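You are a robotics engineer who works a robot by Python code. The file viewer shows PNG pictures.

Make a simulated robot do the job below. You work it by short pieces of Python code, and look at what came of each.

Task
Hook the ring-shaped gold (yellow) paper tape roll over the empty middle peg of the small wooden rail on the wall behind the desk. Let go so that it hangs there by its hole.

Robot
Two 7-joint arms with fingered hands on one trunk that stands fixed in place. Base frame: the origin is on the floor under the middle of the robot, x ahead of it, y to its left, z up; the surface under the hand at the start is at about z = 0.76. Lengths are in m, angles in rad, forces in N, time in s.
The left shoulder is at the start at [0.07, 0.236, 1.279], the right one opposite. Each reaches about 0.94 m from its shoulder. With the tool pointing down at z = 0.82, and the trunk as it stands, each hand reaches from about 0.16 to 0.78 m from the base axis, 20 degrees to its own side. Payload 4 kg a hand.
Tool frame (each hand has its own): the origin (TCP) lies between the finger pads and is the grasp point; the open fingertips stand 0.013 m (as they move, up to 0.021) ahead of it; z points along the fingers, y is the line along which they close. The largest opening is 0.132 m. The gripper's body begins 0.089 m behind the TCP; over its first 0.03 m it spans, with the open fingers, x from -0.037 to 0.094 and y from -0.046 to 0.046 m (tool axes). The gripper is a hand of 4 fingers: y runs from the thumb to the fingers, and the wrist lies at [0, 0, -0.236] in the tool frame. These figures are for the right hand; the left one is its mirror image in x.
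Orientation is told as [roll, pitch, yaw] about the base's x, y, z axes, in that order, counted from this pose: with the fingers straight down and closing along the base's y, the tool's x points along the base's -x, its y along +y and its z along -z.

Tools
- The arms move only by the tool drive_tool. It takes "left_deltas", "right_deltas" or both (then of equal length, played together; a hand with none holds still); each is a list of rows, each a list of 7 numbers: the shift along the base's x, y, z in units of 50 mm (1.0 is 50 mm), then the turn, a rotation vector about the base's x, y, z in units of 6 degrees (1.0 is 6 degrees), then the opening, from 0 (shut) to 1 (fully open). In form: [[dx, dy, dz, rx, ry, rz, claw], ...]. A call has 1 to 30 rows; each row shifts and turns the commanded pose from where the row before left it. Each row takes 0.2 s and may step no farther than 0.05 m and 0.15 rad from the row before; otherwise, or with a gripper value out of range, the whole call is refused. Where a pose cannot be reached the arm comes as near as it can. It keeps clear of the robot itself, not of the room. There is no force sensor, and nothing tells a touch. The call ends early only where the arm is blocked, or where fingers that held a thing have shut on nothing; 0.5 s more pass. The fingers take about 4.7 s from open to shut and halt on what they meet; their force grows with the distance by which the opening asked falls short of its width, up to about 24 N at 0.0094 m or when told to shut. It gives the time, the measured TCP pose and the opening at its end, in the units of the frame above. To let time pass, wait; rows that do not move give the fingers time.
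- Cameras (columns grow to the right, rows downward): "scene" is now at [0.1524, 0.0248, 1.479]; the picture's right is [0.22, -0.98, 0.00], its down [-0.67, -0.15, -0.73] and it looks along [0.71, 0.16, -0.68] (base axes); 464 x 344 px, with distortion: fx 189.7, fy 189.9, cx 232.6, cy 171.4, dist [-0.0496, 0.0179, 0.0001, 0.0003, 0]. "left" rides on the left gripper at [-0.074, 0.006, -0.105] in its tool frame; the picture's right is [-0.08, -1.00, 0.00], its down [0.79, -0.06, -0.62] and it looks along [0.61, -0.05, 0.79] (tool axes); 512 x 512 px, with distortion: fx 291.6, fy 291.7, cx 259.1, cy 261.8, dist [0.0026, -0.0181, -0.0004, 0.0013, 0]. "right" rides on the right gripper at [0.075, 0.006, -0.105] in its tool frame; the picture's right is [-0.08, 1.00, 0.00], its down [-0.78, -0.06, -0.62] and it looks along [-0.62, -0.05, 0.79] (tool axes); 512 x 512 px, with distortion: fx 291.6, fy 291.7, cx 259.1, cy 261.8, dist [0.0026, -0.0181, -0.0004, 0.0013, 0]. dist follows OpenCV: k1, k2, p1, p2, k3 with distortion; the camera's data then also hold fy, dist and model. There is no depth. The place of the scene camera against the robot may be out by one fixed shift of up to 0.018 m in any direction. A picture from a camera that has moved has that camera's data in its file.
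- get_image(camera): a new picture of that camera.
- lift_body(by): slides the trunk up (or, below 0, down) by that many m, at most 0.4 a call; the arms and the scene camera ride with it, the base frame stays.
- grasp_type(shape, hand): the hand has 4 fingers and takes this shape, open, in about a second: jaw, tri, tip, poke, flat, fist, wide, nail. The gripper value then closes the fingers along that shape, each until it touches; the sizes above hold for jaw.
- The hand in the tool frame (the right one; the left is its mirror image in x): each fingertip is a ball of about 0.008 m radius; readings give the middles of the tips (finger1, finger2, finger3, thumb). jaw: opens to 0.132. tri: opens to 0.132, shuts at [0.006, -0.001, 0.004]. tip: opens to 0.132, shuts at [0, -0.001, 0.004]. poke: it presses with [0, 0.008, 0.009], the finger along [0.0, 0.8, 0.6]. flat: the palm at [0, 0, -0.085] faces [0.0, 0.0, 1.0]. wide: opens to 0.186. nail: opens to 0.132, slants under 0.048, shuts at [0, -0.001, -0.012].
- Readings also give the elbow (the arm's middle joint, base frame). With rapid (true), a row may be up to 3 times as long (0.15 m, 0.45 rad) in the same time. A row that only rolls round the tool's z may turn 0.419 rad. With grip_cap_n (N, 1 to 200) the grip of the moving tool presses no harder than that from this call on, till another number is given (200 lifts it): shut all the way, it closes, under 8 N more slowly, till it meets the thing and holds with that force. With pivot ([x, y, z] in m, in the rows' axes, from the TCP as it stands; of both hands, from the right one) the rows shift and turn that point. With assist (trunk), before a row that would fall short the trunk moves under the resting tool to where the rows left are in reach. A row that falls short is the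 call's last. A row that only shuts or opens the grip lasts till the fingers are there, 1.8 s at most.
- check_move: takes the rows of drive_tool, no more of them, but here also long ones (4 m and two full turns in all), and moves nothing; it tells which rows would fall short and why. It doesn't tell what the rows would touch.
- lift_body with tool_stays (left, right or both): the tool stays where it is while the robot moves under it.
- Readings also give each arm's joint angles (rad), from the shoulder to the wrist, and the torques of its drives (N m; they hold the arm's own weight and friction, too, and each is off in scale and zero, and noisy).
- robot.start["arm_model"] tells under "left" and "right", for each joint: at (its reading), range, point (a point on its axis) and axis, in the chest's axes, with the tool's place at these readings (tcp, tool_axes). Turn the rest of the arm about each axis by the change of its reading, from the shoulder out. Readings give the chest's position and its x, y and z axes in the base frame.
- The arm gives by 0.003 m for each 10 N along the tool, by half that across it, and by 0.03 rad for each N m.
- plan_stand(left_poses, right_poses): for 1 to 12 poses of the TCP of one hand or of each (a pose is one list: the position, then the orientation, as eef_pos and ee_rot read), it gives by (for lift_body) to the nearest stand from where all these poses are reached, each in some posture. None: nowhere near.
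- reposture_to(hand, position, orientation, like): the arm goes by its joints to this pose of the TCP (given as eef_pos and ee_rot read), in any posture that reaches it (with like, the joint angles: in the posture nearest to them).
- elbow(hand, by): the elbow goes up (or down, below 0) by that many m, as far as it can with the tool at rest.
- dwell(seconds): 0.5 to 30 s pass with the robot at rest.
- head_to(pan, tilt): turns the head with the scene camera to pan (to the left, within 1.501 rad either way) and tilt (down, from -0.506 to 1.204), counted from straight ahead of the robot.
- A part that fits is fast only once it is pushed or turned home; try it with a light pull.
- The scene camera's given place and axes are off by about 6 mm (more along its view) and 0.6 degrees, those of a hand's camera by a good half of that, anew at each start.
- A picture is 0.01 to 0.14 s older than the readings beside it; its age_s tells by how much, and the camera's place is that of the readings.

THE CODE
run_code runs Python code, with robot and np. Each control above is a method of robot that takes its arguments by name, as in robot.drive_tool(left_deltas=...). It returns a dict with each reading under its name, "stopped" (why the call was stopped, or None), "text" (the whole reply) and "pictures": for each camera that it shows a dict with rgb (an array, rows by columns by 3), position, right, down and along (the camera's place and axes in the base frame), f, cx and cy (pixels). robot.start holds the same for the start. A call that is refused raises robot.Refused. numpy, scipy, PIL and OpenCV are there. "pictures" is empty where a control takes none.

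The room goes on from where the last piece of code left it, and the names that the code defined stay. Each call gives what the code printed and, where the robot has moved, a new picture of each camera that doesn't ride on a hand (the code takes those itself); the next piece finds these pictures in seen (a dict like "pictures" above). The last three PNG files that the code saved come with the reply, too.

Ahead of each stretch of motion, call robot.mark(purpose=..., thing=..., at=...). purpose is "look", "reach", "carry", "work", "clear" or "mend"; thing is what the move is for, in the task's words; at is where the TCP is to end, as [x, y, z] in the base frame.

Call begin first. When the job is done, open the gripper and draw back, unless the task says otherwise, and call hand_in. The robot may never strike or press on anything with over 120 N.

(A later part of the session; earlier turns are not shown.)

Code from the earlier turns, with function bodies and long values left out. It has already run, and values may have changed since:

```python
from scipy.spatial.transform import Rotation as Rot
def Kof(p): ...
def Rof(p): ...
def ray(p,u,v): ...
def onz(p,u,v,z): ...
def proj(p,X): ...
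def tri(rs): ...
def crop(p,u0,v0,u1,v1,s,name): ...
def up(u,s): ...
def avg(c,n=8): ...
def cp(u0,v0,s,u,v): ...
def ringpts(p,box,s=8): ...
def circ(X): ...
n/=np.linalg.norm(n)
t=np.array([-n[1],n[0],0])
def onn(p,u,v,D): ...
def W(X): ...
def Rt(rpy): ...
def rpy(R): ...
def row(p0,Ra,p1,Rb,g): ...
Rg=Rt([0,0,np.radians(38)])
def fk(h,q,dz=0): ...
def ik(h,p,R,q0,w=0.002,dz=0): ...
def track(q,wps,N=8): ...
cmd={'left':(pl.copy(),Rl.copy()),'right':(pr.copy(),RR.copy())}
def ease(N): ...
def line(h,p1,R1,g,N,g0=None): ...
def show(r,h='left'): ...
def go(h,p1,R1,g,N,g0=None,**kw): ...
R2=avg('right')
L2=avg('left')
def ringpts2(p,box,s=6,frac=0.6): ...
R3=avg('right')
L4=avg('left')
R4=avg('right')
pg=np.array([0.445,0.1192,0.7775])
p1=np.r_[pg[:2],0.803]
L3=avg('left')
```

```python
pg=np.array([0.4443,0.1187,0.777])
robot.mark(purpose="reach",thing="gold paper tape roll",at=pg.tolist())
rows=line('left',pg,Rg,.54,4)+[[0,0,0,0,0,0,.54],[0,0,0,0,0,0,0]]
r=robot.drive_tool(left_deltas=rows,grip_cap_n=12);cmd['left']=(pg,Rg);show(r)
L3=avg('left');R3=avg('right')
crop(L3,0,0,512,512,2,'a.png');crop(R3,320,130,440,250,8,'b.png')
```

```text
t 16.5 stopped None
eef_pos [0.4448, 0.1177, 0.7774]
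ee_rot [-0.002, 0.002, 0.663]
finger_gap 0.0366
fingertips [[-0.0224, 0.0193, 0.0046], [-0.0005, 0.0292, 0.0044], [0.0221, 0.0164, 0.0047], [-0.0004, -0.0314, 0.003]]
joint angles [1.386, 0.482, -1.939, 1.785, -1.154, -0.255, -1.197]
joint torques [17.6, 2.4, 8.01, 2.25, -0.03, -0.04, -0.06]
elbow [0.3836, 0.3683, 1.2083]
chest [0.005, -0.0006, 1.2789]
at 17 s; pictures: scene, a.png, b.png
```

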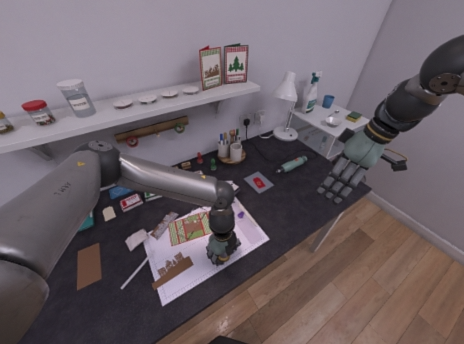

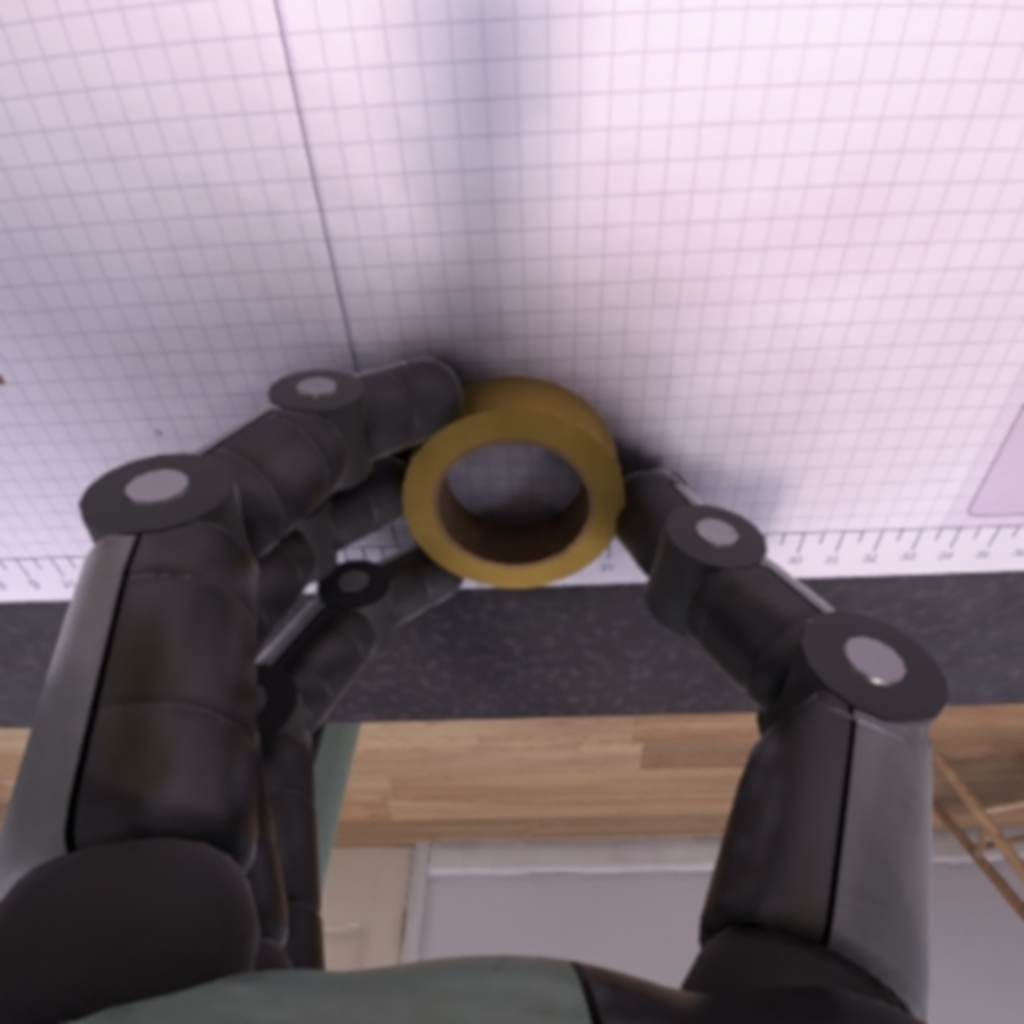

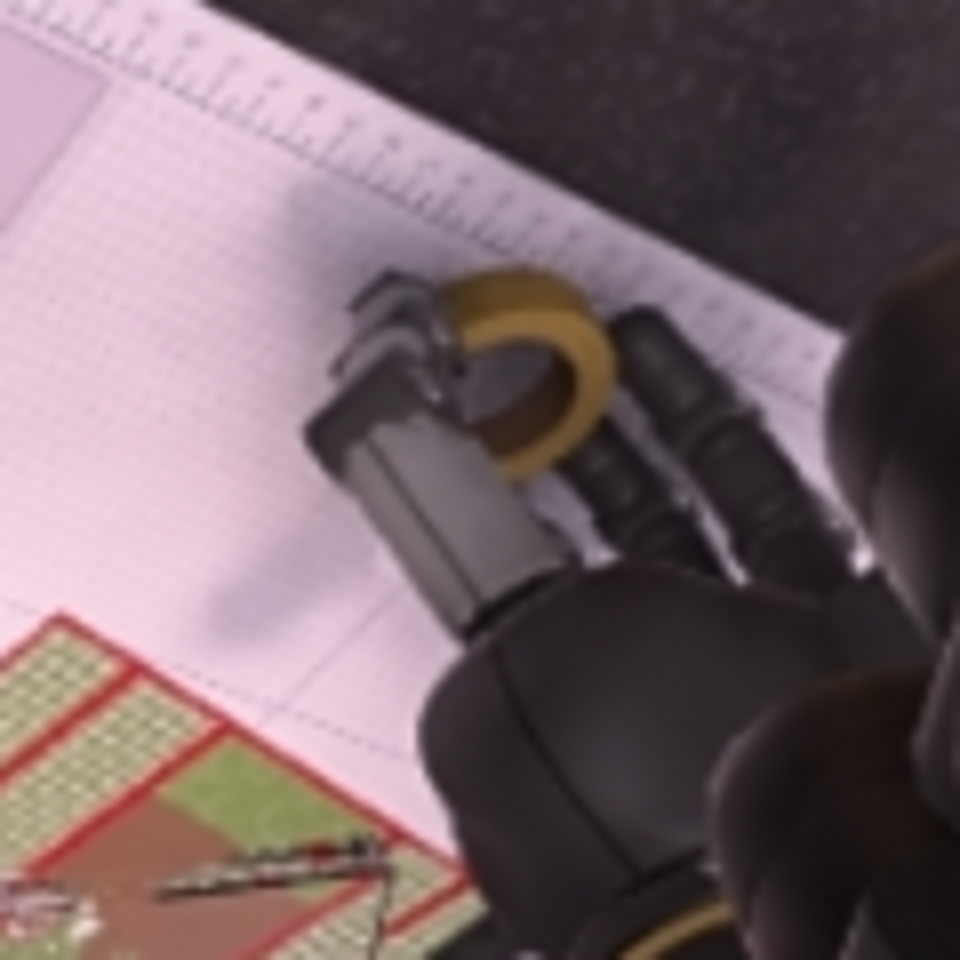

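```python
Lg=L3;rg_=r
qg=np.array(r['left_joint angles'])
yaw=np.radians(43.8)
def WB(a,b,z): return a*n+b*t+np.array([0,0,z])
pp=WB(0.82,-0.171,1.017)
def carry(Rp,N=26):
    c=[pg,pg+[0,0,0.2],WB(0.60,-0.19,1.02),pp]
    s=ease(N)
    ps=[(1-u)**3*c[0]+3*(1-u)**2*u*c[1]+3*(1-u)*u*u*c[2]+u**3*c[3] for u in s]
    rv=Rot.from_matrix(Rp@Rg.T).as_rotvec()
    w=np.r_[np.zeros(3),ease(N-3)]
    Rs=[Rot.from_rotvec(x*rv).as_matrix()@Rg for x in w]
    return [[float(x) for x in row(ps[i],Rs[i],ps[i+1],Rs[i+1],0)] for i in range(N)],ps,Rs
for roll in [-90,-60,0]:
    Rp=Rt([0,-np.radians(87),yaw])@Rot.from_euler('z',np.radians(roll)).as_matrix()
    rows,ps,Rs=carry(Rp)
    A=np.array(rows);print(roll,np.linalg.norm(A[:,:3],axis=1).max()*.05,np.linalg.norm(A[:,3:6],axis=1).max()*np.radians(6))
    print(robot.check_move(left_deltas=rows+[row(pp,Rp,WB(0.985,-0.171,0.995),Rp,0)])['text'])
    if roll==-90:
        q=qg
        for i,(p_,R_) in enumerate(zip(ps,Rs)):
            q,e=ik('left',p_,R_,q)
            if i%2==0: print(p_,q.round(2),round(e,4),fk('left',q)[2][5])
```

```text
-90 0.02826159490001852 0.1266485287717016
left hand would fall short: row 22, 23, 24 (row 22: joint 3, 5 at its end (1 is at the shoulder); short by 0.019 m and 0.105 rad; another posture of the arm reaches the last pose; with assist the robot looks for a place from which the rows are in reach)
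left fingertips at the last pose, as now bent (base frame): [[0.823, 0.568, 0.976], [0.839, 0.551, 0.966], [0.855, 0.534, 0.978], [0.84, 0.551, 1.027]]
[0.4443 0.1187 0.777 ] [ 1.38  0.47 -1.94  1.76 -1.15 -0.25 -1.21] 0.0 [0.4443 0.1187 1.0133]
[0.4448 0.1193 0.7982] [ 1.42  0.49 -1.92  1.81 -1.19 -0.23 -1.18] 0.0 [0.4448 0.1193 1.0345]
[0.4473 0.1224 0.8278] [ 1.47  0.52 -1.9   1.88 -1.23 -0.23 -1.11] 0.0 [0.4401 0.1228 1.064 ]
[0.4537 0.1302 0.8625] [ 1.53  0.57 -1.87  2.   -1.27 -0.29 -0.97] 0.0 [0.4251 0.1308 1.0971]
[0.4656 0.1447 0.8986] [ 1.59  0.62 -1.85  2.12 -1.31 -0.38 -0.81] 0.0 [0.4074 0.1431 1.1276]
[0.4842 0.1672 0.9323] [ 1.65  0.67 -1.85  2.22 -1.37 -0.5  -0.63] 0.0 [0.3911 0.1587 1.1493]
[0.5096 0.1976 0.9611] [ 1.69  0.71 -1.88  2.27 -1.43 -0.66 -0.43] 0.0 [0.3808 0.176  1.158 ]
[0.5408 0.2346 0.9835] [ 1.78  0.71 -2.02  2.27 -1.44 -0.83 -0.21] 0.0 [0.3808 0.1933 1.1524]
[0.5757 0.2757 0.9992] [ 1.86  0.64 -2.21  2.21 -1.44 -0.98  0.05] 0.0 [0.3937 0.2098 1.1348]
[0.6117 0.3175 1.009 ] [ 1.92  0.49 -2.44  2.08 -1.44 -1.06  0.37] 0.0 [0.419  0.2252 1.11  ]
[0.646  0.3569 1.0143] [ 1.89  0.41 -2.54  1.9  -1.44 -1.1   0.56] 0.005 [0.4551 0.2431 1.0855]
[0.6759 0.3909 1.0166] [ 1.81  0.41 -2.54  1.7  -1.44 -1.14  0.64] 0.009 [0.4929 0.2592 1.0627]
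[0.6996 0.4175 1.0171] [ 1.74  0.37 -2.54  1.52 -1.44 -1.15  0.7 ] 0.0079 [0.5251 0.2692 1.0433]
[0.7156 0.4354 1.017 ] [ 1.68  0.34 -2.54  1.38 -1.44 -1.14  0.74] 0.004 [0.5471 0.2747 1.0302]
-60 0.02826159490001852 0.10913516411962582
left hand would fall short: row 20, 21, 22, 23, 24 (row 20: joint 3, 5 at its end (1 is at the shoulder); short by 0.007 m and 0.035 rad; another posture of the arm reaches the last pose; with assist the robot looks for a place from which the rows are in reach)
left fingertips at the last pose, as now bent (base frame): [[0.819, 0.573, 0.99], [0.829, 0.561, 0.97], [0.847, 0.542, 0.969], [0.851, 0.54, 1.023]]
0 0.02826159490001852 0.09062147130815176
left hand would fall short: row 19, 20, 21, 22, 23, 24, 25, 26 (row 19: joint 3, 5 at its end (1 is at the shoulder); short by 0.006 m and 0.035 rad; another posture of the arm reaches the last pose; with assist the robot looks for a place from which the rows are in reach)
left fingertips at the last pose, as now bent (base frame): [[0.828, 0.566, 1.018], [0.82, 0.573, 0.995], [0.827, 0.563, 0.972], [0.861, 0.527, 0.995]]
at 17 s; pictures: scene
```

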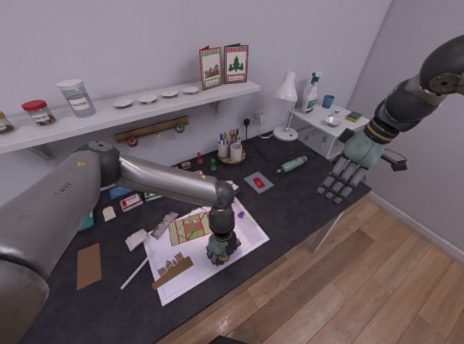

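```python
Rp=Rt([0,-np.radians(87),yaw])@Rot.from_euler('z',np.radians(-90)).as_matrix()
pend=WB(0.985,-0.171,0.995)
def rows_of(ps,Rs,g=0): return [[float(x) for x in row(ps[i],Rs[i],ps[i+1],Rs[i+1],g)] for i in range(len(ps)-1)]
plans={}
for nm,like in [('a',[1.55,0.74,-2.29,1.51,0.01,-1.53,-0.85]),('b',[1.1,0.7,-1.5,1.4,0.7,-1.2,-1.3]),('c',[1.55,0.65,-2.2,1.5,-0.8,-1.45,0])]:
    qe,e=ik('left',pp,Rp,np.array(like));qs,_=ik('left',pg,Rg,qg);ql,_=ik('left',pg+[0,0,.16],Rg,qs)
    s=ease(26);ps=[];Rs=[]
    for u in s:
        q=(1-u)**3*qs+3*(1-u)**2*u*ql+3*(1-u)*u*u*(0.5*ql+0.5*qe)+u**3*qe
        a,B,_=fk('left',q);ps.append(a);Rs.append(Rot.from_matrix(B).as_matrix())
    ps[0]=pg;Rs[0]=Rg;ps[-1]=pp;Rs[-1]=Rp
    rows=rows_of(ps,Rs);plans[nm]=rows
    A=np.array(rows);print(nm,qe,e,np.linalg.norm(A[:,:3],axis=1).max()*.05,np.linalg.norm(A[:,3:6],axis=1).max()*np.radians(6))
    print(robot.check_move(left_deltas=rows+[row(pp,Rp,pend,Rp,0),row(pend,Rp,pp,Rp,0)])['text'])
    for i in range(0,27,3): print(W(ps[i]),W(Rs[i][:,2]))
```

```text
a [ 1.5205  0.7855 -2.1833  1.5954 -0.015  -1.5677 -0.9089] 6.129862492955769e-06 0.03660415406903601 0.1461668537940797
every row is in reach
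left fingertips at the last pose, as now bent (base frame): [[0.703, 0.455, 0.998], [0.718, 0.438, 0.988], [0.734, 0.422, 1.0], [0.719, 0.439, 1.049]]
[ 0.4055 -0.2169  0.777 ] [ 0.  0. -1.]
[ 0.4074 -0.2233  0.8043] [-0.0048 -0.011  -0.9999]
[ 0.418  -0.2376  0.8379] [ 0.0152 -0.0598 -0.9981]
[ 0.445  -0.2663  0.8661] [ 0.082  -0.1762 -0.9809]
[ 0.4977 -0.3075  0.889 ] [ 0.2212 -0.3487 -0.9107]
[ 0.5821 -0.3375  0.9162] [ 0.4519 -0.4843 -0.7491]
[ 0.6824 -0.3242  0.9509] [ 0.7215 -0.4642 -0.5137]
[ 0.7633 -0.2673  0.9846] [ 0.9151 -0.2896 -0.2805]
[ 0.8072 -0.2022  1.0081] [ 0.9897 -0.0848 -0.1153]
b [ 1.4881  0.7604 -2.2789  1.5585  0.615  -1.5639 -1.4207] 3.903855784536456e-05 0.0412637286728165 0.15289295182422843
every row is in reach
left fingertips at the last pose, as now bent (base frame): [[0.702, 0.455, 0.998], [0.718, 0.438, 0.988], [0.734, 0.422, 1.0], [0.719, 0.439, 1.049]]
[ 0.4055 -0.2169  0.777 ] [ 0.  0. -1.]
[ 0.4069 -0.224   0.8041] [-0.0063 -0.0134 -0.9999]
[ 0.4146 -0.2425  0.8366] [ 0.0045 -0.0758 -0.9971]
[ 0.4349 -0.2818  0.8639] [ 0.0502 -0.2257 -0.9729]
[ 0.4808 -0.3395  0.8896] [ 0.168  -0.4491 -0.8776]
[ 0.5661 -0.3823  0.9256] [ 0.4036 -0.6217 -0.6713]
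[ 0.6753 -0.3654  0.9683] [ 0.7027 -0.5844 -0.4058]
[ 0.7629 -0.2912  1.0003] [ 0.9156 -0.3531 -0.1926]
[ 0.8078 -0.2091  1.0144] [ 0.9915 -0.1011 -0.0821]
c [ 1.4847  0.711  -2.0088  1.51   -0.9308 -1.5547 -0.1433] 1.7041511947381418e-05 0.03259594459461288 0.14410325658439915
every row is in reach
left fingertips at the last pose, as now bent (base frame): [[0.703, 0.455, 0.998], [0.718, 0.438, 0.988], [0.735, 0.422, 1.0], [0.719, 0.439, 1.049]]
[ 0.4055 -0.2169  0.777 ] [ 0.  0. -1.]
[ 0.4079 -0.2224  0.8045] [-0.0028 -0.0074 -1.    ]
[ 0.4222 -0.2315  0.8388] [ 0.0294 -0.0357 -0.9989]
[ 0.4578 -0.2473  0.8682] [ 0.1251 -0.1014 -0.9869]
[ 0.5207 -0.2674  0.89  ] [ 0.2979 -0.1927 -0.9349]
[ 0.6076 -0.2776  0.9113] [ 0.5339 -0.253  -0.8068]
[ 0.6988 -0.2623  0.9395] [ 0.7697 -0.2277 -0.5964]
[ 0.7689 -0.2258  0.9733] [ 0.9271 -0.1324 -0.3506]
[ 0.8078 -0.1883  1.0035] [ 0.9892 -0.0326 -0.1427]
at 17 s; pictures: scene
```

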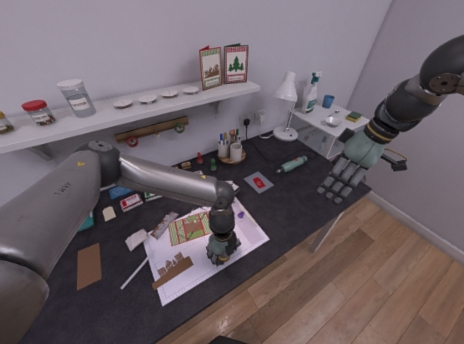

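```python
_,ps0,_=carry(Rp)
def poses(rows,p,R):
    ps=[p];Rs=[R]
    for x in rows: ps.append(ps[-1]+np.array(x[:3])*.05);Rs.append(Rot.from_rotvec(np.array(x[3:6])*np.radians(6)).as_matrix()@Rs[-1])
    return ps,Rs
for nm in 'ca':
    ps1,Rs1=poses(plans[nm],pg,Rg)
    for mix in [1,0.7]:
        ps=[mix*a+(1-mix)*b for a,b in zip(ps0,ps1)]
        rows=rows_of(ps,Rs1);plans[nm,mix]=rows
        print(nm,mix,min(np.linalg.norm(p-[0.631,0.192,0.867]) for p in ps),robot.check_move(left_deltas=rows+[row(pp,Rp,pend,Rp,0),row(pend,Rp,pp,Rp,0)])['text'].split('\n')[0])
        q=qg
        for i,(p_,R_) in enumerate(zip(ps,Rs1)):
            q,e=ik('left',p_,R_,q)
            if i in(12,16,20,23,26): print('  ',q.round(2),round(e,4))
```

```text
c 1 0.1521125538880268 every row is in reach
   [ 1.71  0.74 -1.81  2.14 -1.39 -0.36 -0.68] 0.0
   [ 1.74  0.82 -1.88  2.14 -1.44 -0.73 -0.33] 0.0
   [ 1.78  0.68 -2.17  1.92 -1.44 -1.09  0.17] 0.0
   [ 1.8   0.39 -2.52  1.64 -1.44 -1.08  0.66] 0.0
   [ 1.68  0.34 -2.54  1.38 -1.44 -1.14  0.74] 0.004
c 0.7 0.11947259454425642 every row is in reach
   [ 1.66  0.69 -1.83  2.06 -1.35 -0.39 -0.72] 0.0
   [ 1.68  0.76 -1.88  2.03 -1.36 -0.76 -0.4 ] 0.0
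   [ 1.6   0.74 -1.95  1.82 -1.38 -1.18 -0.05] 0.0
   [ 1.51  0.69 -1.95  1.61 -1.33 -1.42  0.1 ] 0.0
   [ 1.49  0.64 -2.01  1.44 -1.23 -1.53  0.15] 0.0
a 1 0.1521125538880268 every row is in reach
   [ 1.66  0.93 -1.78  2.21 -1.19 -0.4  -1.  ] 0.0
   [ 1.59  1.17 -1.79  2.25 -0.88 -0.81 -1.05] 0.0
   [ 1.64  1.09 -2.19  2.07  0.04 -1.25 -1.36] 0.0
   [ 1.64  0.88 -2.33  1.82  0.25 -1.47 -1.2 ] 0.0
   [ 1.51  0.78 -2.24  1.59  0.29 -1.57 -1.15] 0.0
a 0.7 0.11379810019708328 every row is in reach
   [ 1.61  0.83 -1.8   2.11 -1.15 -0.43 -1.  ] 0.0
   [ 1.55  1.02 -1.81  2.13 -0.83 -0.84 -1.03] 0.0
   [ 1.61  0.98 -2.14  1.97 -0.13 -1.25 -1.18] 0.0
   [ 1.6   0.85 -2.25  1.77  0.04 -1.46 -1.05] 0.0
   [ 1.52  0.78 -2.2   1.59  0.09 -1.57 -0.99] 0.0
at 17 s; pictures: scene
```

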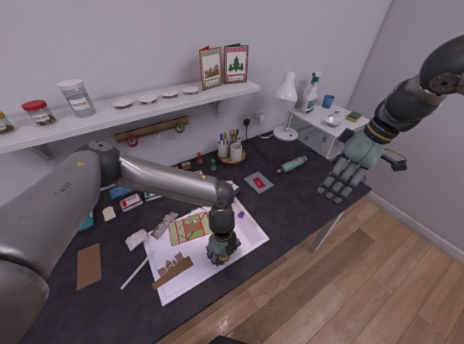

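```python
robot.mark(purpose="carry",thing="gold paper tape roll",at=pp.tolist())
r=robot.drive_tool(left_deltas=plans['a',1]);cmd['left']=(pp,Rp);show(r)
print(W(np.array(r['left_eef_pos'])),Rot.from_matrix(Rt(r['left_ee_rot'])@Rp.T).as_rotvec())
L5=avg('left');R5=avg('right');S5=avg('scene');r5=r
crop(L5,0,0,512,512,2,'a.png');crop(R5,0,0,512,512,2,'b.png')
```

```text
t 22.9 stopped None
eef_pos [0.7161, 0.4345, 1.0171]
ee_rot [-1.514, 0.002, 2.334]
finger_gap 0.0358
fingertips [[-0.0224, 0.0193, 0.0046], [-0.0005, 0.0292, 0.0044], [0.0221, 0.0164, 0.0047], [-0.0005, -0.0317, 0.0024]]
joint angles [1.52, 0.782, -2.269, 1.6, 0.449, -1.574, -1.283]
joint torques [18.89, 2.42, 8.44, -0.77, 0.76, -0.17, -0.11]
elbow [0.3332, 0.4607, 1.2433]
chest [0.0044, 0.0008, 1.2765]
[ 0.8198 -0.172   1.0171] [-0.0045  0.0018 -0.0013]
at 23 s; pictures: scene, a.png, b.png
```

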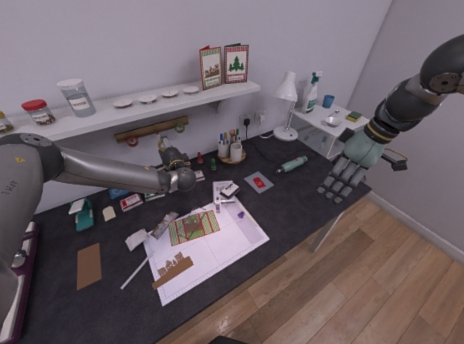

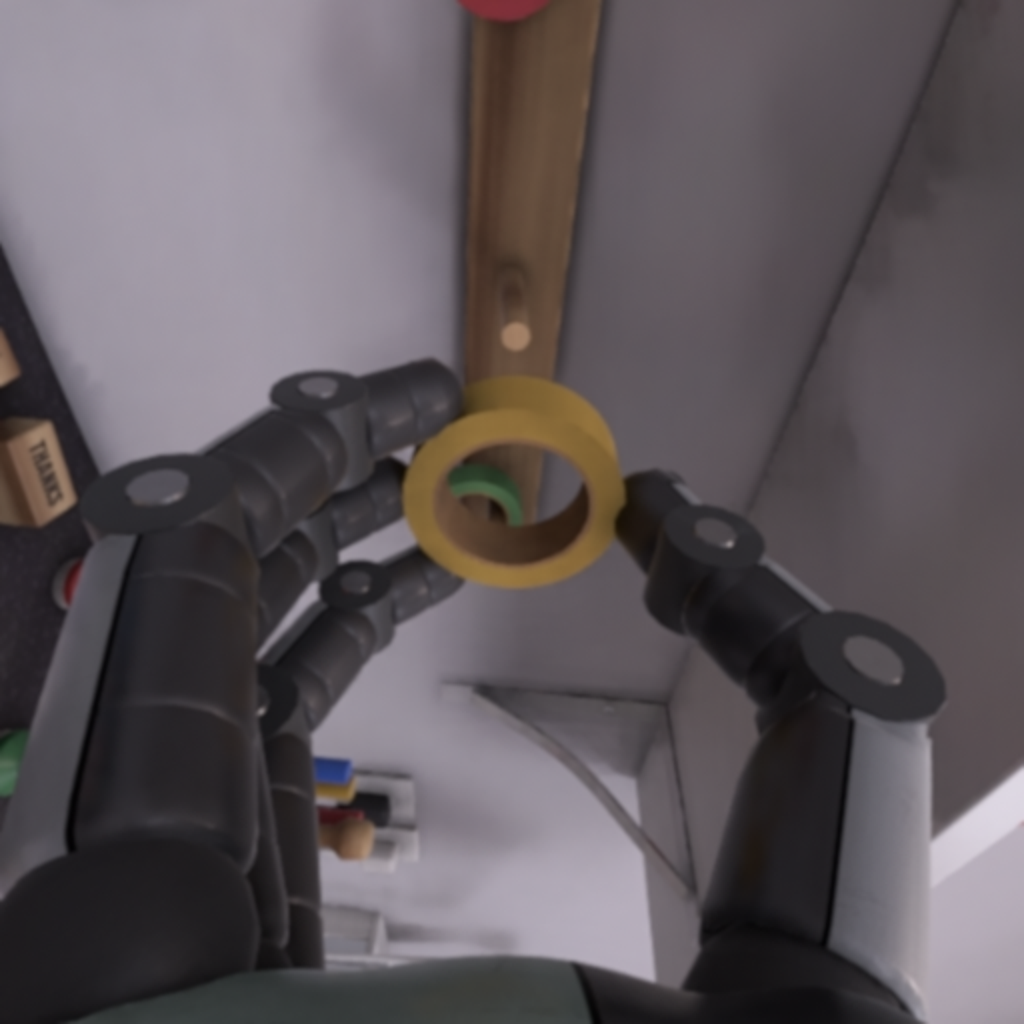

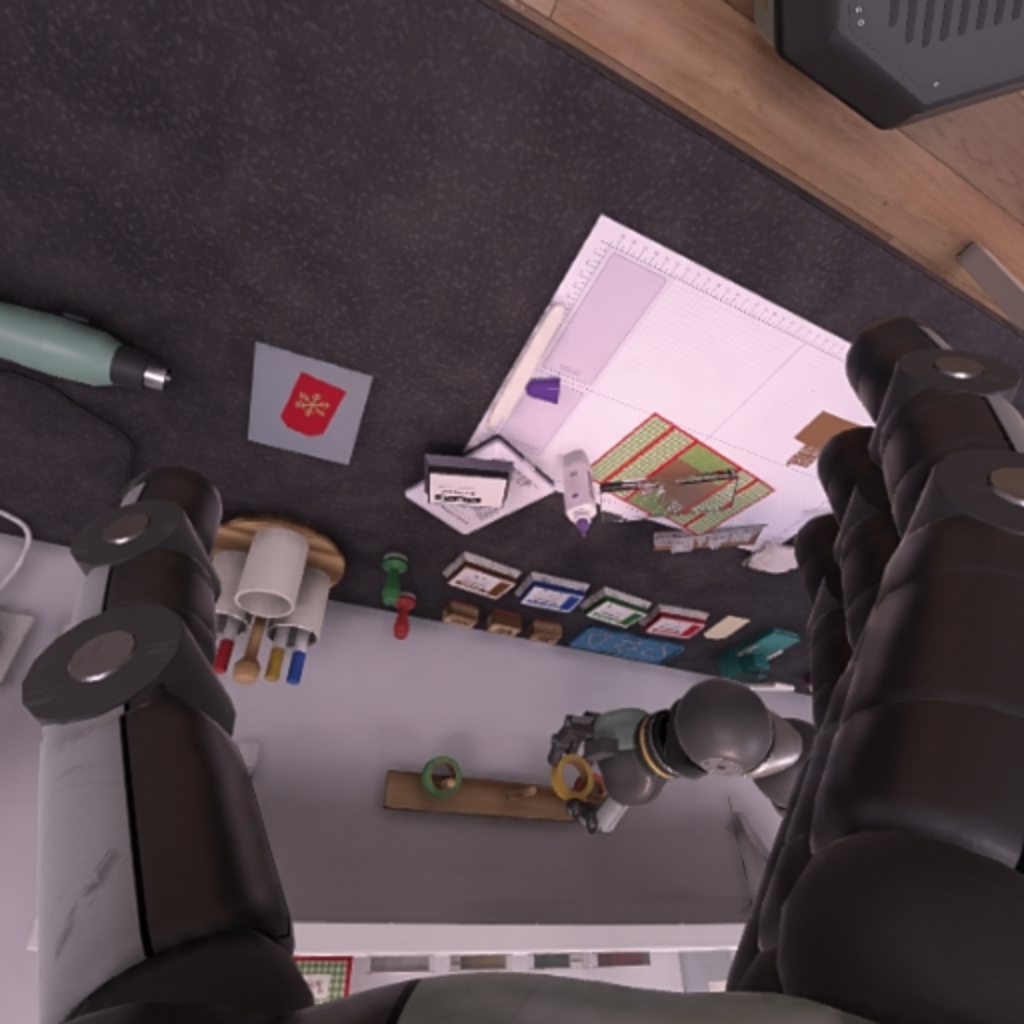

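```python
crop(L5,225,115,295,195,12,'a.png');crop(R5,235,360,315,425,12,'b.png')
def blob(p,u,v,rad):
    u0,v0=int(u-rad),int(v-rad);a=p['rgb'][v0:v0+2*rad+1,u0:u0+2*rad+1].astype(float)[...,0]
    th=(a.max()+np.median(a))/2;m=a>th;yy,xx=np.nonzero(m);return u0+xx.mean(),v0+yy.mean(),2*np.sqrt(m.sum()/np.pi)
b=blob(L5,257,168,11);print(b)
tipR=ray(R2,*cp(185,365,10,820,301));baseR=ray(R2,*cp(185,365,10,700,330))
X,e=tri([ray(L5,*b[:2]),tipR]);print('tip',W(X),e,'dia',b[2]*((X-L5['position'])@L5['along'])/291.6)
X,e=tri([ray(L5,up(510,2),up(275,2)),baseR]);print('base',W(X),e)
pm=np.array(r['left_eef_pos']);Rm=Rt(r['left_ee_rot'])
def intool(p,pm,Rm):
    c=dict(p);c['position']=Rm.T@(p['position']-pm)
    for k in['right','down','along']:c[k]=Rm.T@p[k]
    return c
T=intool(L5,pm,Rm)
for z in [-0.003,-0.001]:
    for c in ringpts2(T,(195,183,320,300)): print(z,circ(np.array([onz(T,u,v,z) for u,v in c])))
print((proj(R5,pm+Rm@[0,-0.002,-0.002])-[235,360]+.5)*12)
```

```text
(np.float64(257.42384105960264), np.float64(167.74834437086093), np.float64(13.86575534383214))
tip [ 0.926  -0.1738  1.0119] [np.float64(0.0018994048424297698), np.float64(0.0018994048424296665)] dia 0.010067194530443337
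base [ 0.9986 -0.1716  1.0046] [np.float64(0.0016201723980181569), np.float64(0.001620172398018039)]
-0.003 (array([-0.0023,  0.0008]), np.float64(0.024468634766961244), np.float64(0.0018227248314267928))
-0.003 (array([0.0004, 0.0009]), np.float64(0.01650632104965331), np.float64(0.00023488863792808882))
-0.001 (array([-0.0009,  0.0007]), np.float64(0.024959231615162), np.float64(0.001859270518015024))
-0.001 (array([0.0019, 0.0008]), np.float64(0.016837273273162062), np.float64(0.00023959816204102713))
[[658.82  326.341]]
at 23 s; pictures: a.png, b.png
```

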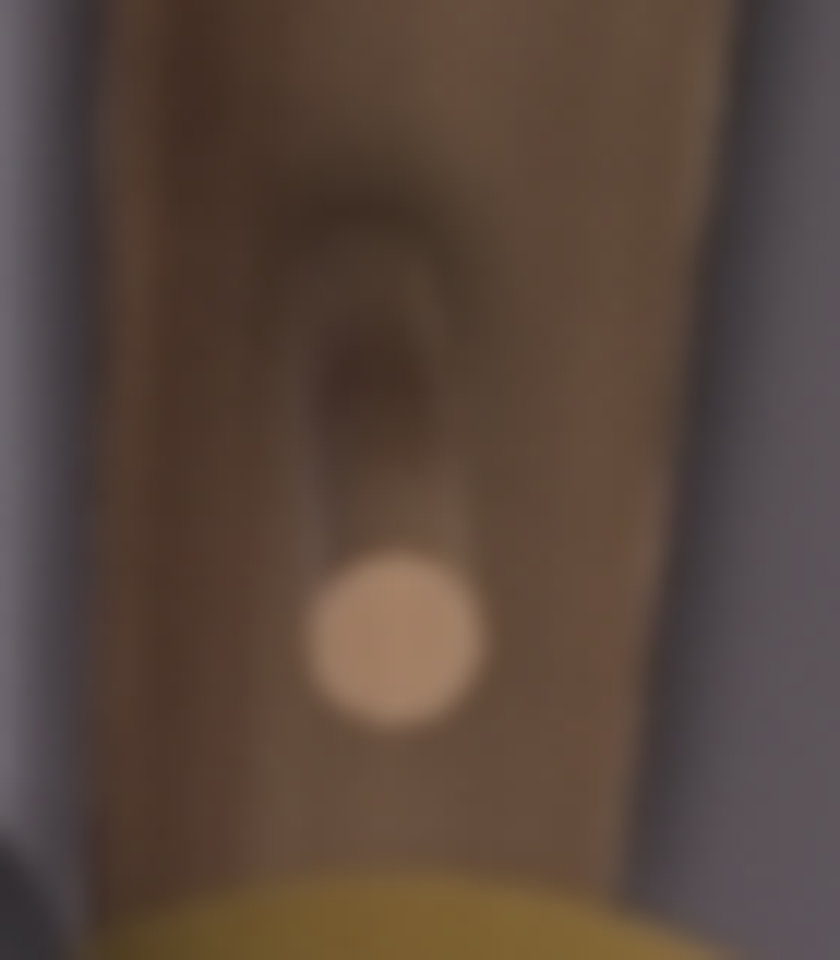

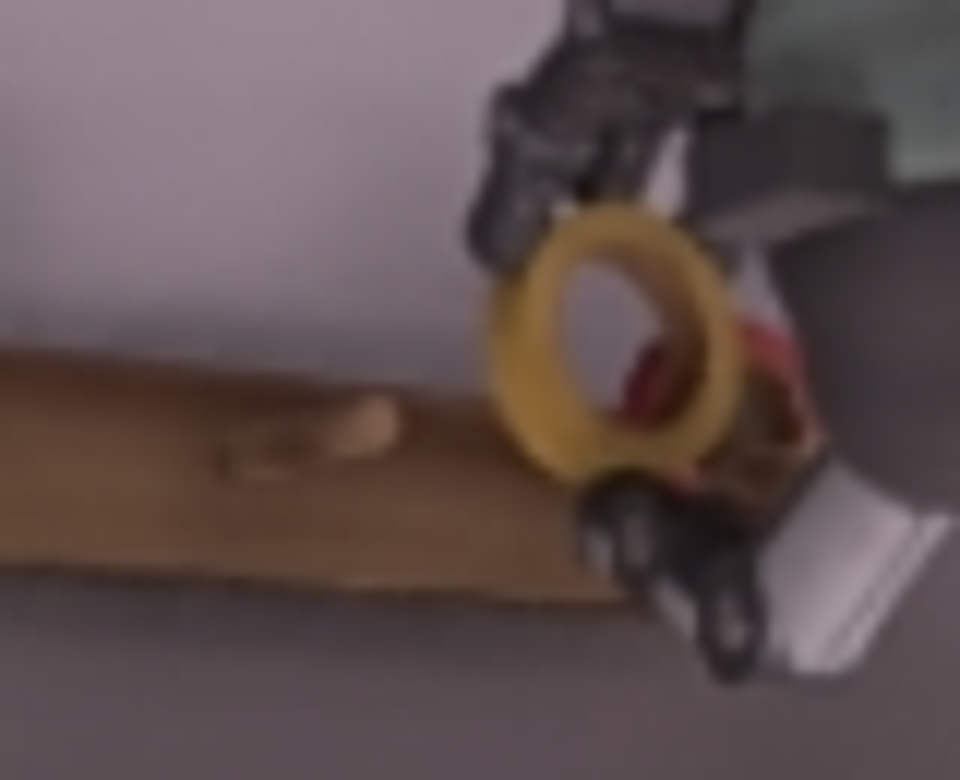

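```python
p1=WB(0.903,-0.173,1.0125);pend=WB(0.968,-0.172,0.996)
print(robot.check_move(left_deltas=line('left',p1,Rp,0,7)+[row(p1,Rp,pend,Rp,0)])['text'])
robot.mark(purpose="carry",thing="gold paper tape roll",at=pend.tolist())
r=go('left',p1,Rp,0,7)
print(W(np.array(r['left_eef_pos'])),Rot.from_matrix(Rt(r['left_ee_rot'])@Rp.T).as_rotvec())
L6=avg('left');R6=avg('right')
crop(L6,180,130,340,310,6,'a.png');crop(R6,235,360,315,425,12,'b.png')
print((proj(L6,[WB(.926,-.1738,1.010),WB(.9986,-.1716,1.003)])-[180,130]+.5)*6)
```

```text
every row is in reach
left fingertips at the last pose, as now bent (base frame): [[0.812, 0.555, 0.977], [0.827, 0.538, 0.967], [0.844, 0.522, 0.979], [0.828, 0.539, 1.027]]
t 24.9 stopped None
eef_pos [0.7783, 0.4902, 1.0113]
ee_rot [-1.514, 0.002, 2.334]
finger_gap 0.0358
fingertips [[-0.0224, 0.0193, 0.0046], [-0.0005, 0.0292, 0.0044], [0.0221, 0.0164, 0.0047], [-0.0005, -0.0317, 0.0024]]
joint angles [1.377, 0.78, -2.039, 1.304, 0.337, -1.316, -1.29]
joint torques [21.4, 4.51, 7.95, -0.38, 1.11, -0.28, -0.1]
elbow [0.331, 0.4617, 1.2107]
chest [0.0046, 0.001, 1.2765]
[ 0.9032 -0.1738  1.0113] [-0.0045  0.0018 -0.0013]
[[464.4423 556.842 ]
 [444.101  220.7324]]
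at 25 s; pictures: scene, a.png, b.png
```

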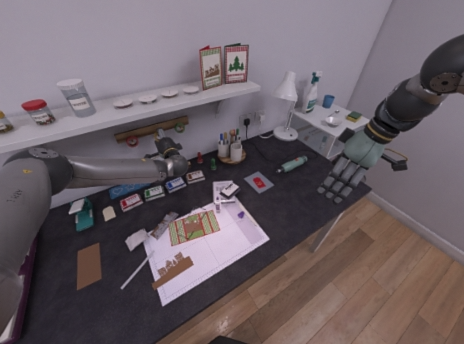

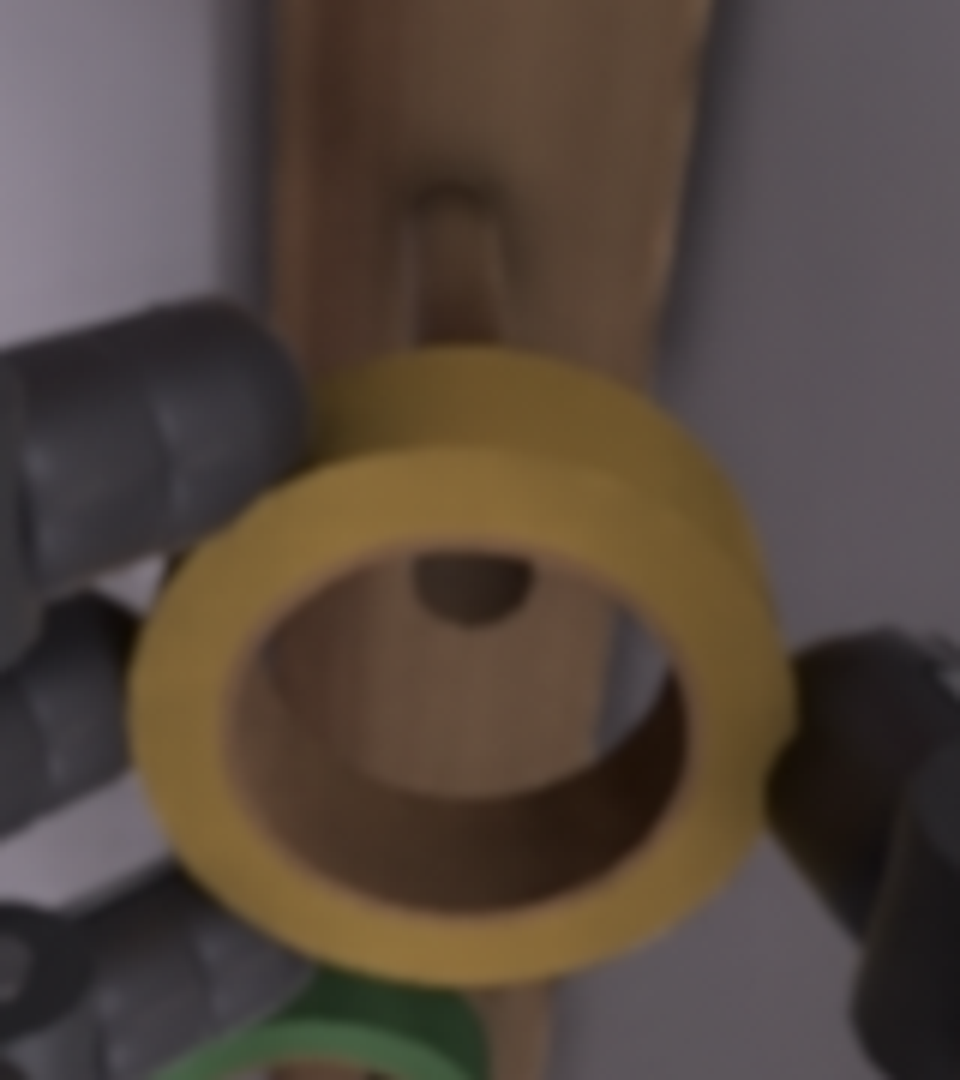

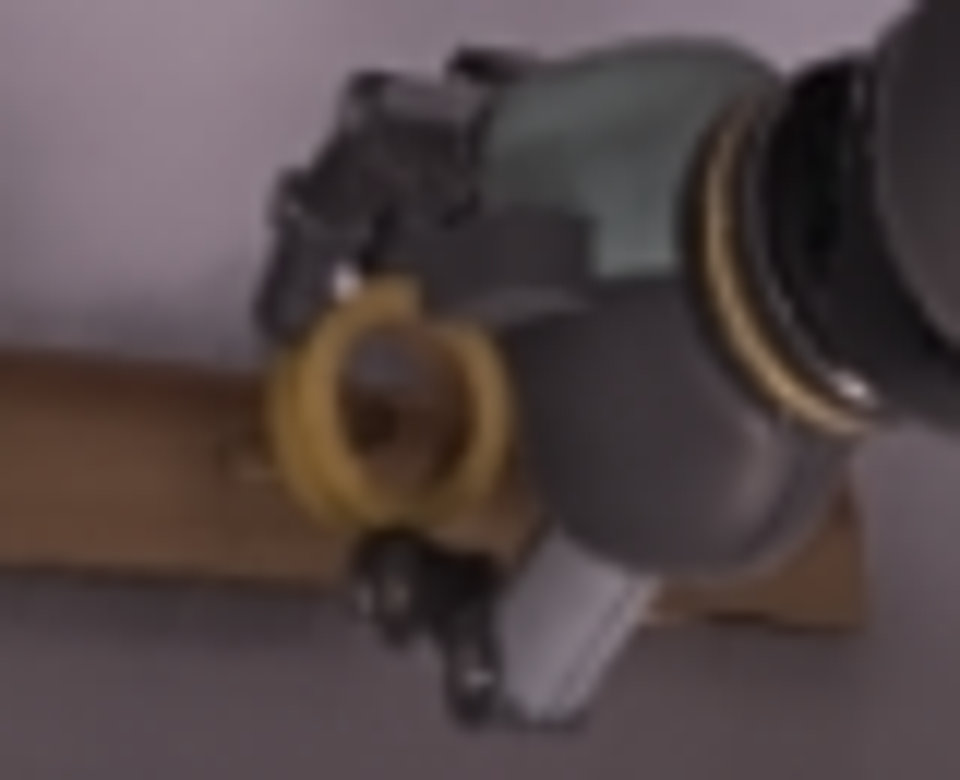

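```python
X,e=tri([ray(L5,*b[:2]),ray(L6,*cp(180,130,6,472,570))]);print('tip',W(X),e)
assert np.linalg.norm(W(X)-[.926,-.1735,1.011])<0.005
way=[p1,WB(.909,-.1728,1.0125),WB(.919,-.1726,1.012),WB(.931,-.1724,1.011),WB(.943,-.1722,1.0095),WB(.954,-.172,1.0075),WB(.962,-.172,1.0045),WB(.966,-.172,1.001),WB(.967,-.172,0.998)]
pend=way[-1]
robot.mark(purpose="carry",thing="gold paper tape roll onto the middle peg",at=pend.tolist())
r=robot.drive_tool(left_deltas=rows_of(way,[Rp]*len(way)));cmd['left']=(pend,Rp);show(r)
print(W(np.array(r['left_eef_pos'])))
L7=avg('left');R7=avg('right')
crop(L7,150,130,370,350,5,'a.png');crop(R7,215,350,315,425,10,'b.png')
```

```text
tip [ 0.9226 -0.1731  1.0105] [np.float64(0.0003000083852106383), np.float64(0.00030000838521048525)]
t 27.3 stopped None
eef_pos [0.8236, 0.5351, 0.9985]
ee_rot [-1.511, 0.001, 2.336]
finger_gap 0.0358
fingertips [[-0.0224, 0.0193, 0.0046], [-0.0005, 0.0292, 0.0044], [0.0221, 0.0164, 0.0047], [-0.0005, -0.0317, 0.0024]]
joint angles [1.29, 0.693, -1.93, 0.983, 0.248, -1.098, -1.232]
joint torques [22.26, 5.5, 6.92, -1.26, 1.24, -0.34, -0.09]
elbow [0.3431, 0.4339, 1.1846]
chest [0.0048, 0.001, 1.2765]
[ 0.967  -0.1719  0.9985]
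at 27 s; pictures: scene, a.png, b.png
```

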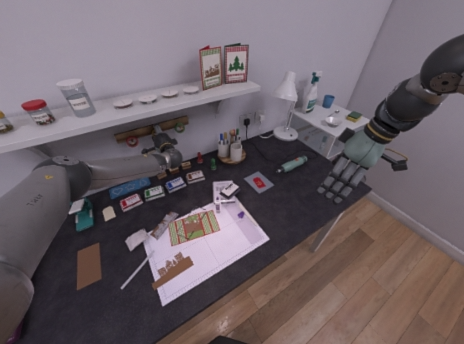

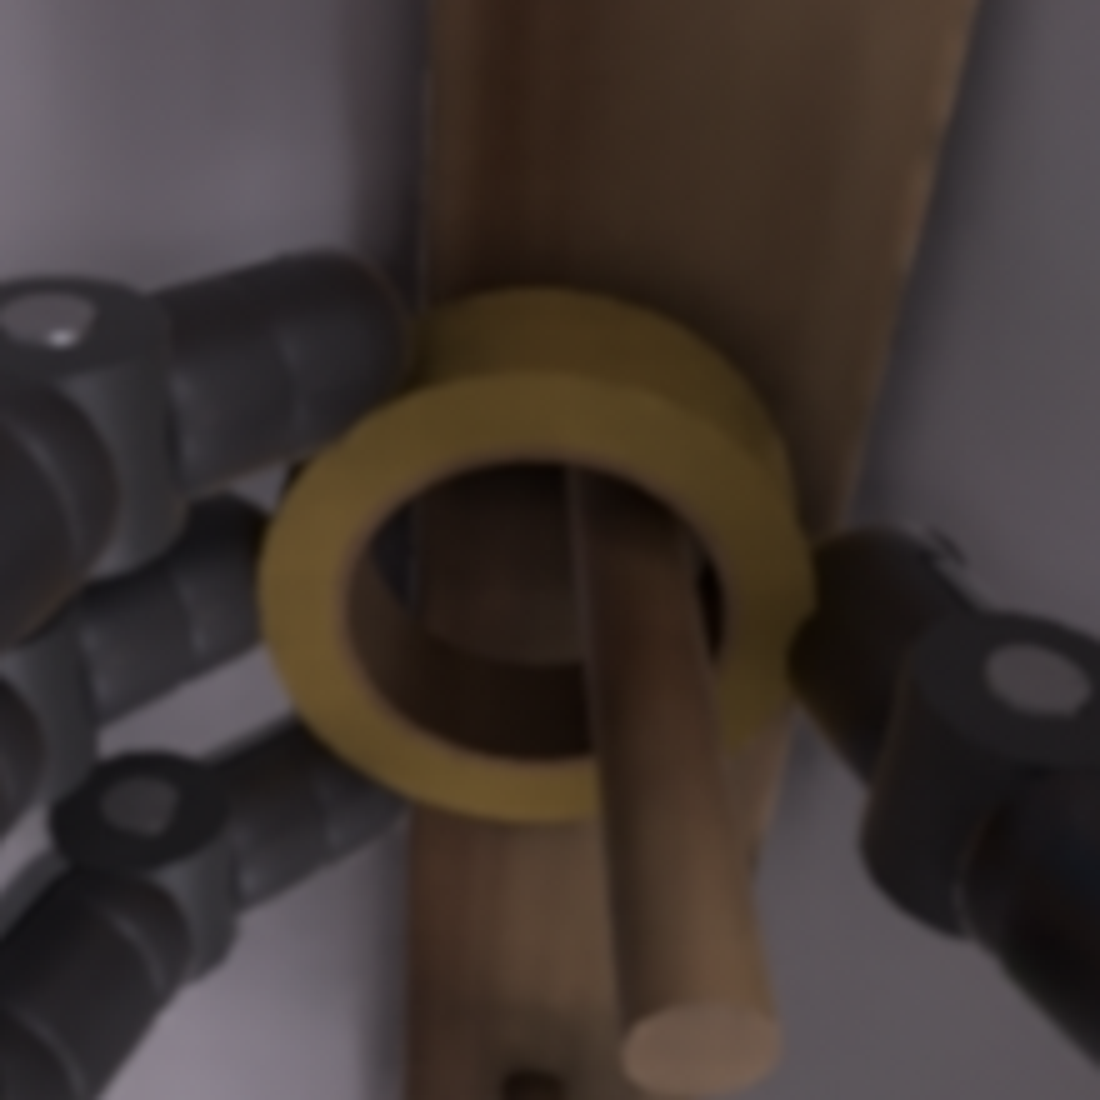

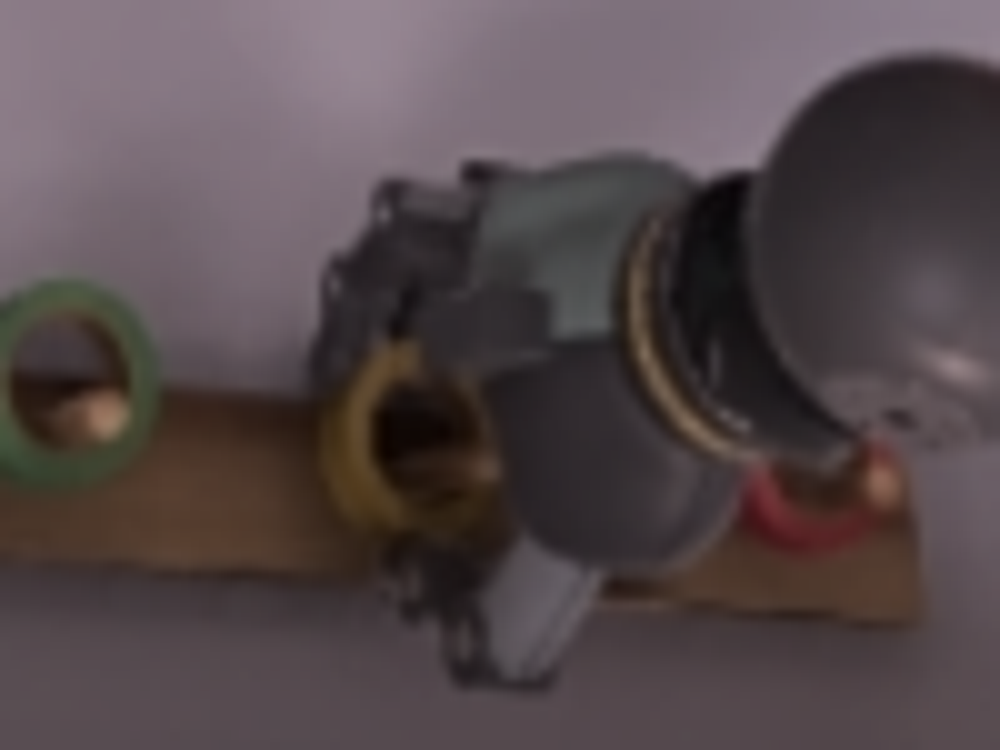

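```python
robot.mark(purpose="clear",thing="gold paper tape roll",at=pend.tolist())
r=robot.drive_tool(left_deltas=[[0,0,0,0,0,0,0.62]]);show(r)
L8=avg('left')
crop(L8,0,0,512,512,2,'a.png')
pout=WB(0.82,-0.172,1.005)
print(robot.check_move(left_deltas=line('left',pout,Rp,1,10,g0=.62))['text'])
```

```text
t 29.4 stopped None
eef_pos [0.8236, 0.5347, 0.9982]
ee_rot [-1.514, 0.002, 2.334]
finger_gap 0.0823
fingertips [[-0.0233, 0.0478, 0.0047], [0.0005, 0.0493, 0.0056], [0.0226, 0.049, 0.0048], [0.0002, -0.051, 0.0042]]
joint angles [1.29, 0.693, -1.93, 0.983, 0.248, -1.098, -1.232]
joint torques [22.04, 5.33, 6.96, -1.49, 1.29, -0.38, -0.04]
elbow [0.3431, 0.4339, 1.1846]
chest [0.0047, 0.001, 1.2765]
every row is in reach
left fingertips at the last pose, as now bent (base frame): [[0.702, 0.453, 0.957], [0.718, 0.436, 0.956], [0.734, 0.42, 0.957], [0.721, 0.439, 1.056]]
at 29 s; pictures: scene, a.png
```

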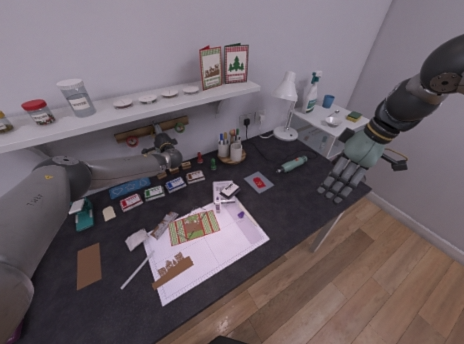

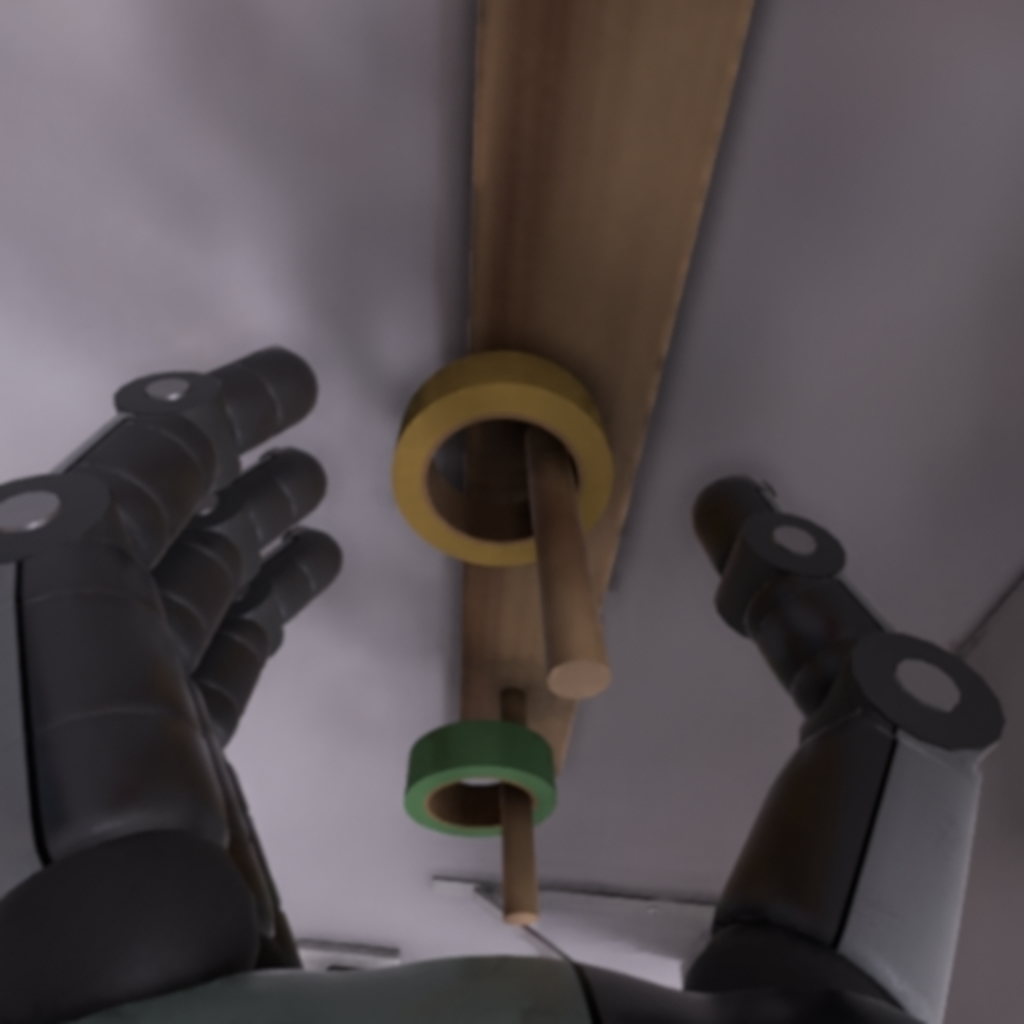

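```python
robot.mark(purpose="clear",thing="gold paper tape roll",at=pout.tolist())
r=go('left',pout,Rp,1,10,g0=.62)
L9=avg('left');R9=avg('right');S9=avg('scene')
crop(L9,0,0,512,512,2,'a.png');crop(R9,0,0,512,512,2,'b.png');crop(S9,0,0,464,344,3,'c.png')
```

```text
t 32.0 stopped None
eef_pos [0.7167, 0.4343, 1.0039]
ee_rot [-1.514, 0.0, 2.334]
finger_gap 0.1292
fingertips [[-0.0229, 0.0744, 0.0055], [0.0, 0.0731, 0.0044], [0.0222, 0.0721, 0.0053], [-0.0003, -0.074, 0.0046]]
joint angles [1.499, 0.764, -2.276, 1.574, 0.457, -1.571, -1.269]
joint torques [18.97, 1.76, 7.6, -0.64, 0.77, -0.3, -0.08]
elbow [0.335, 0.4615, 1.2381]
chest [0.0045, 0.0009, 1.2765]
at 32 s; pictures: scene, a.png, b.png, c.png
```

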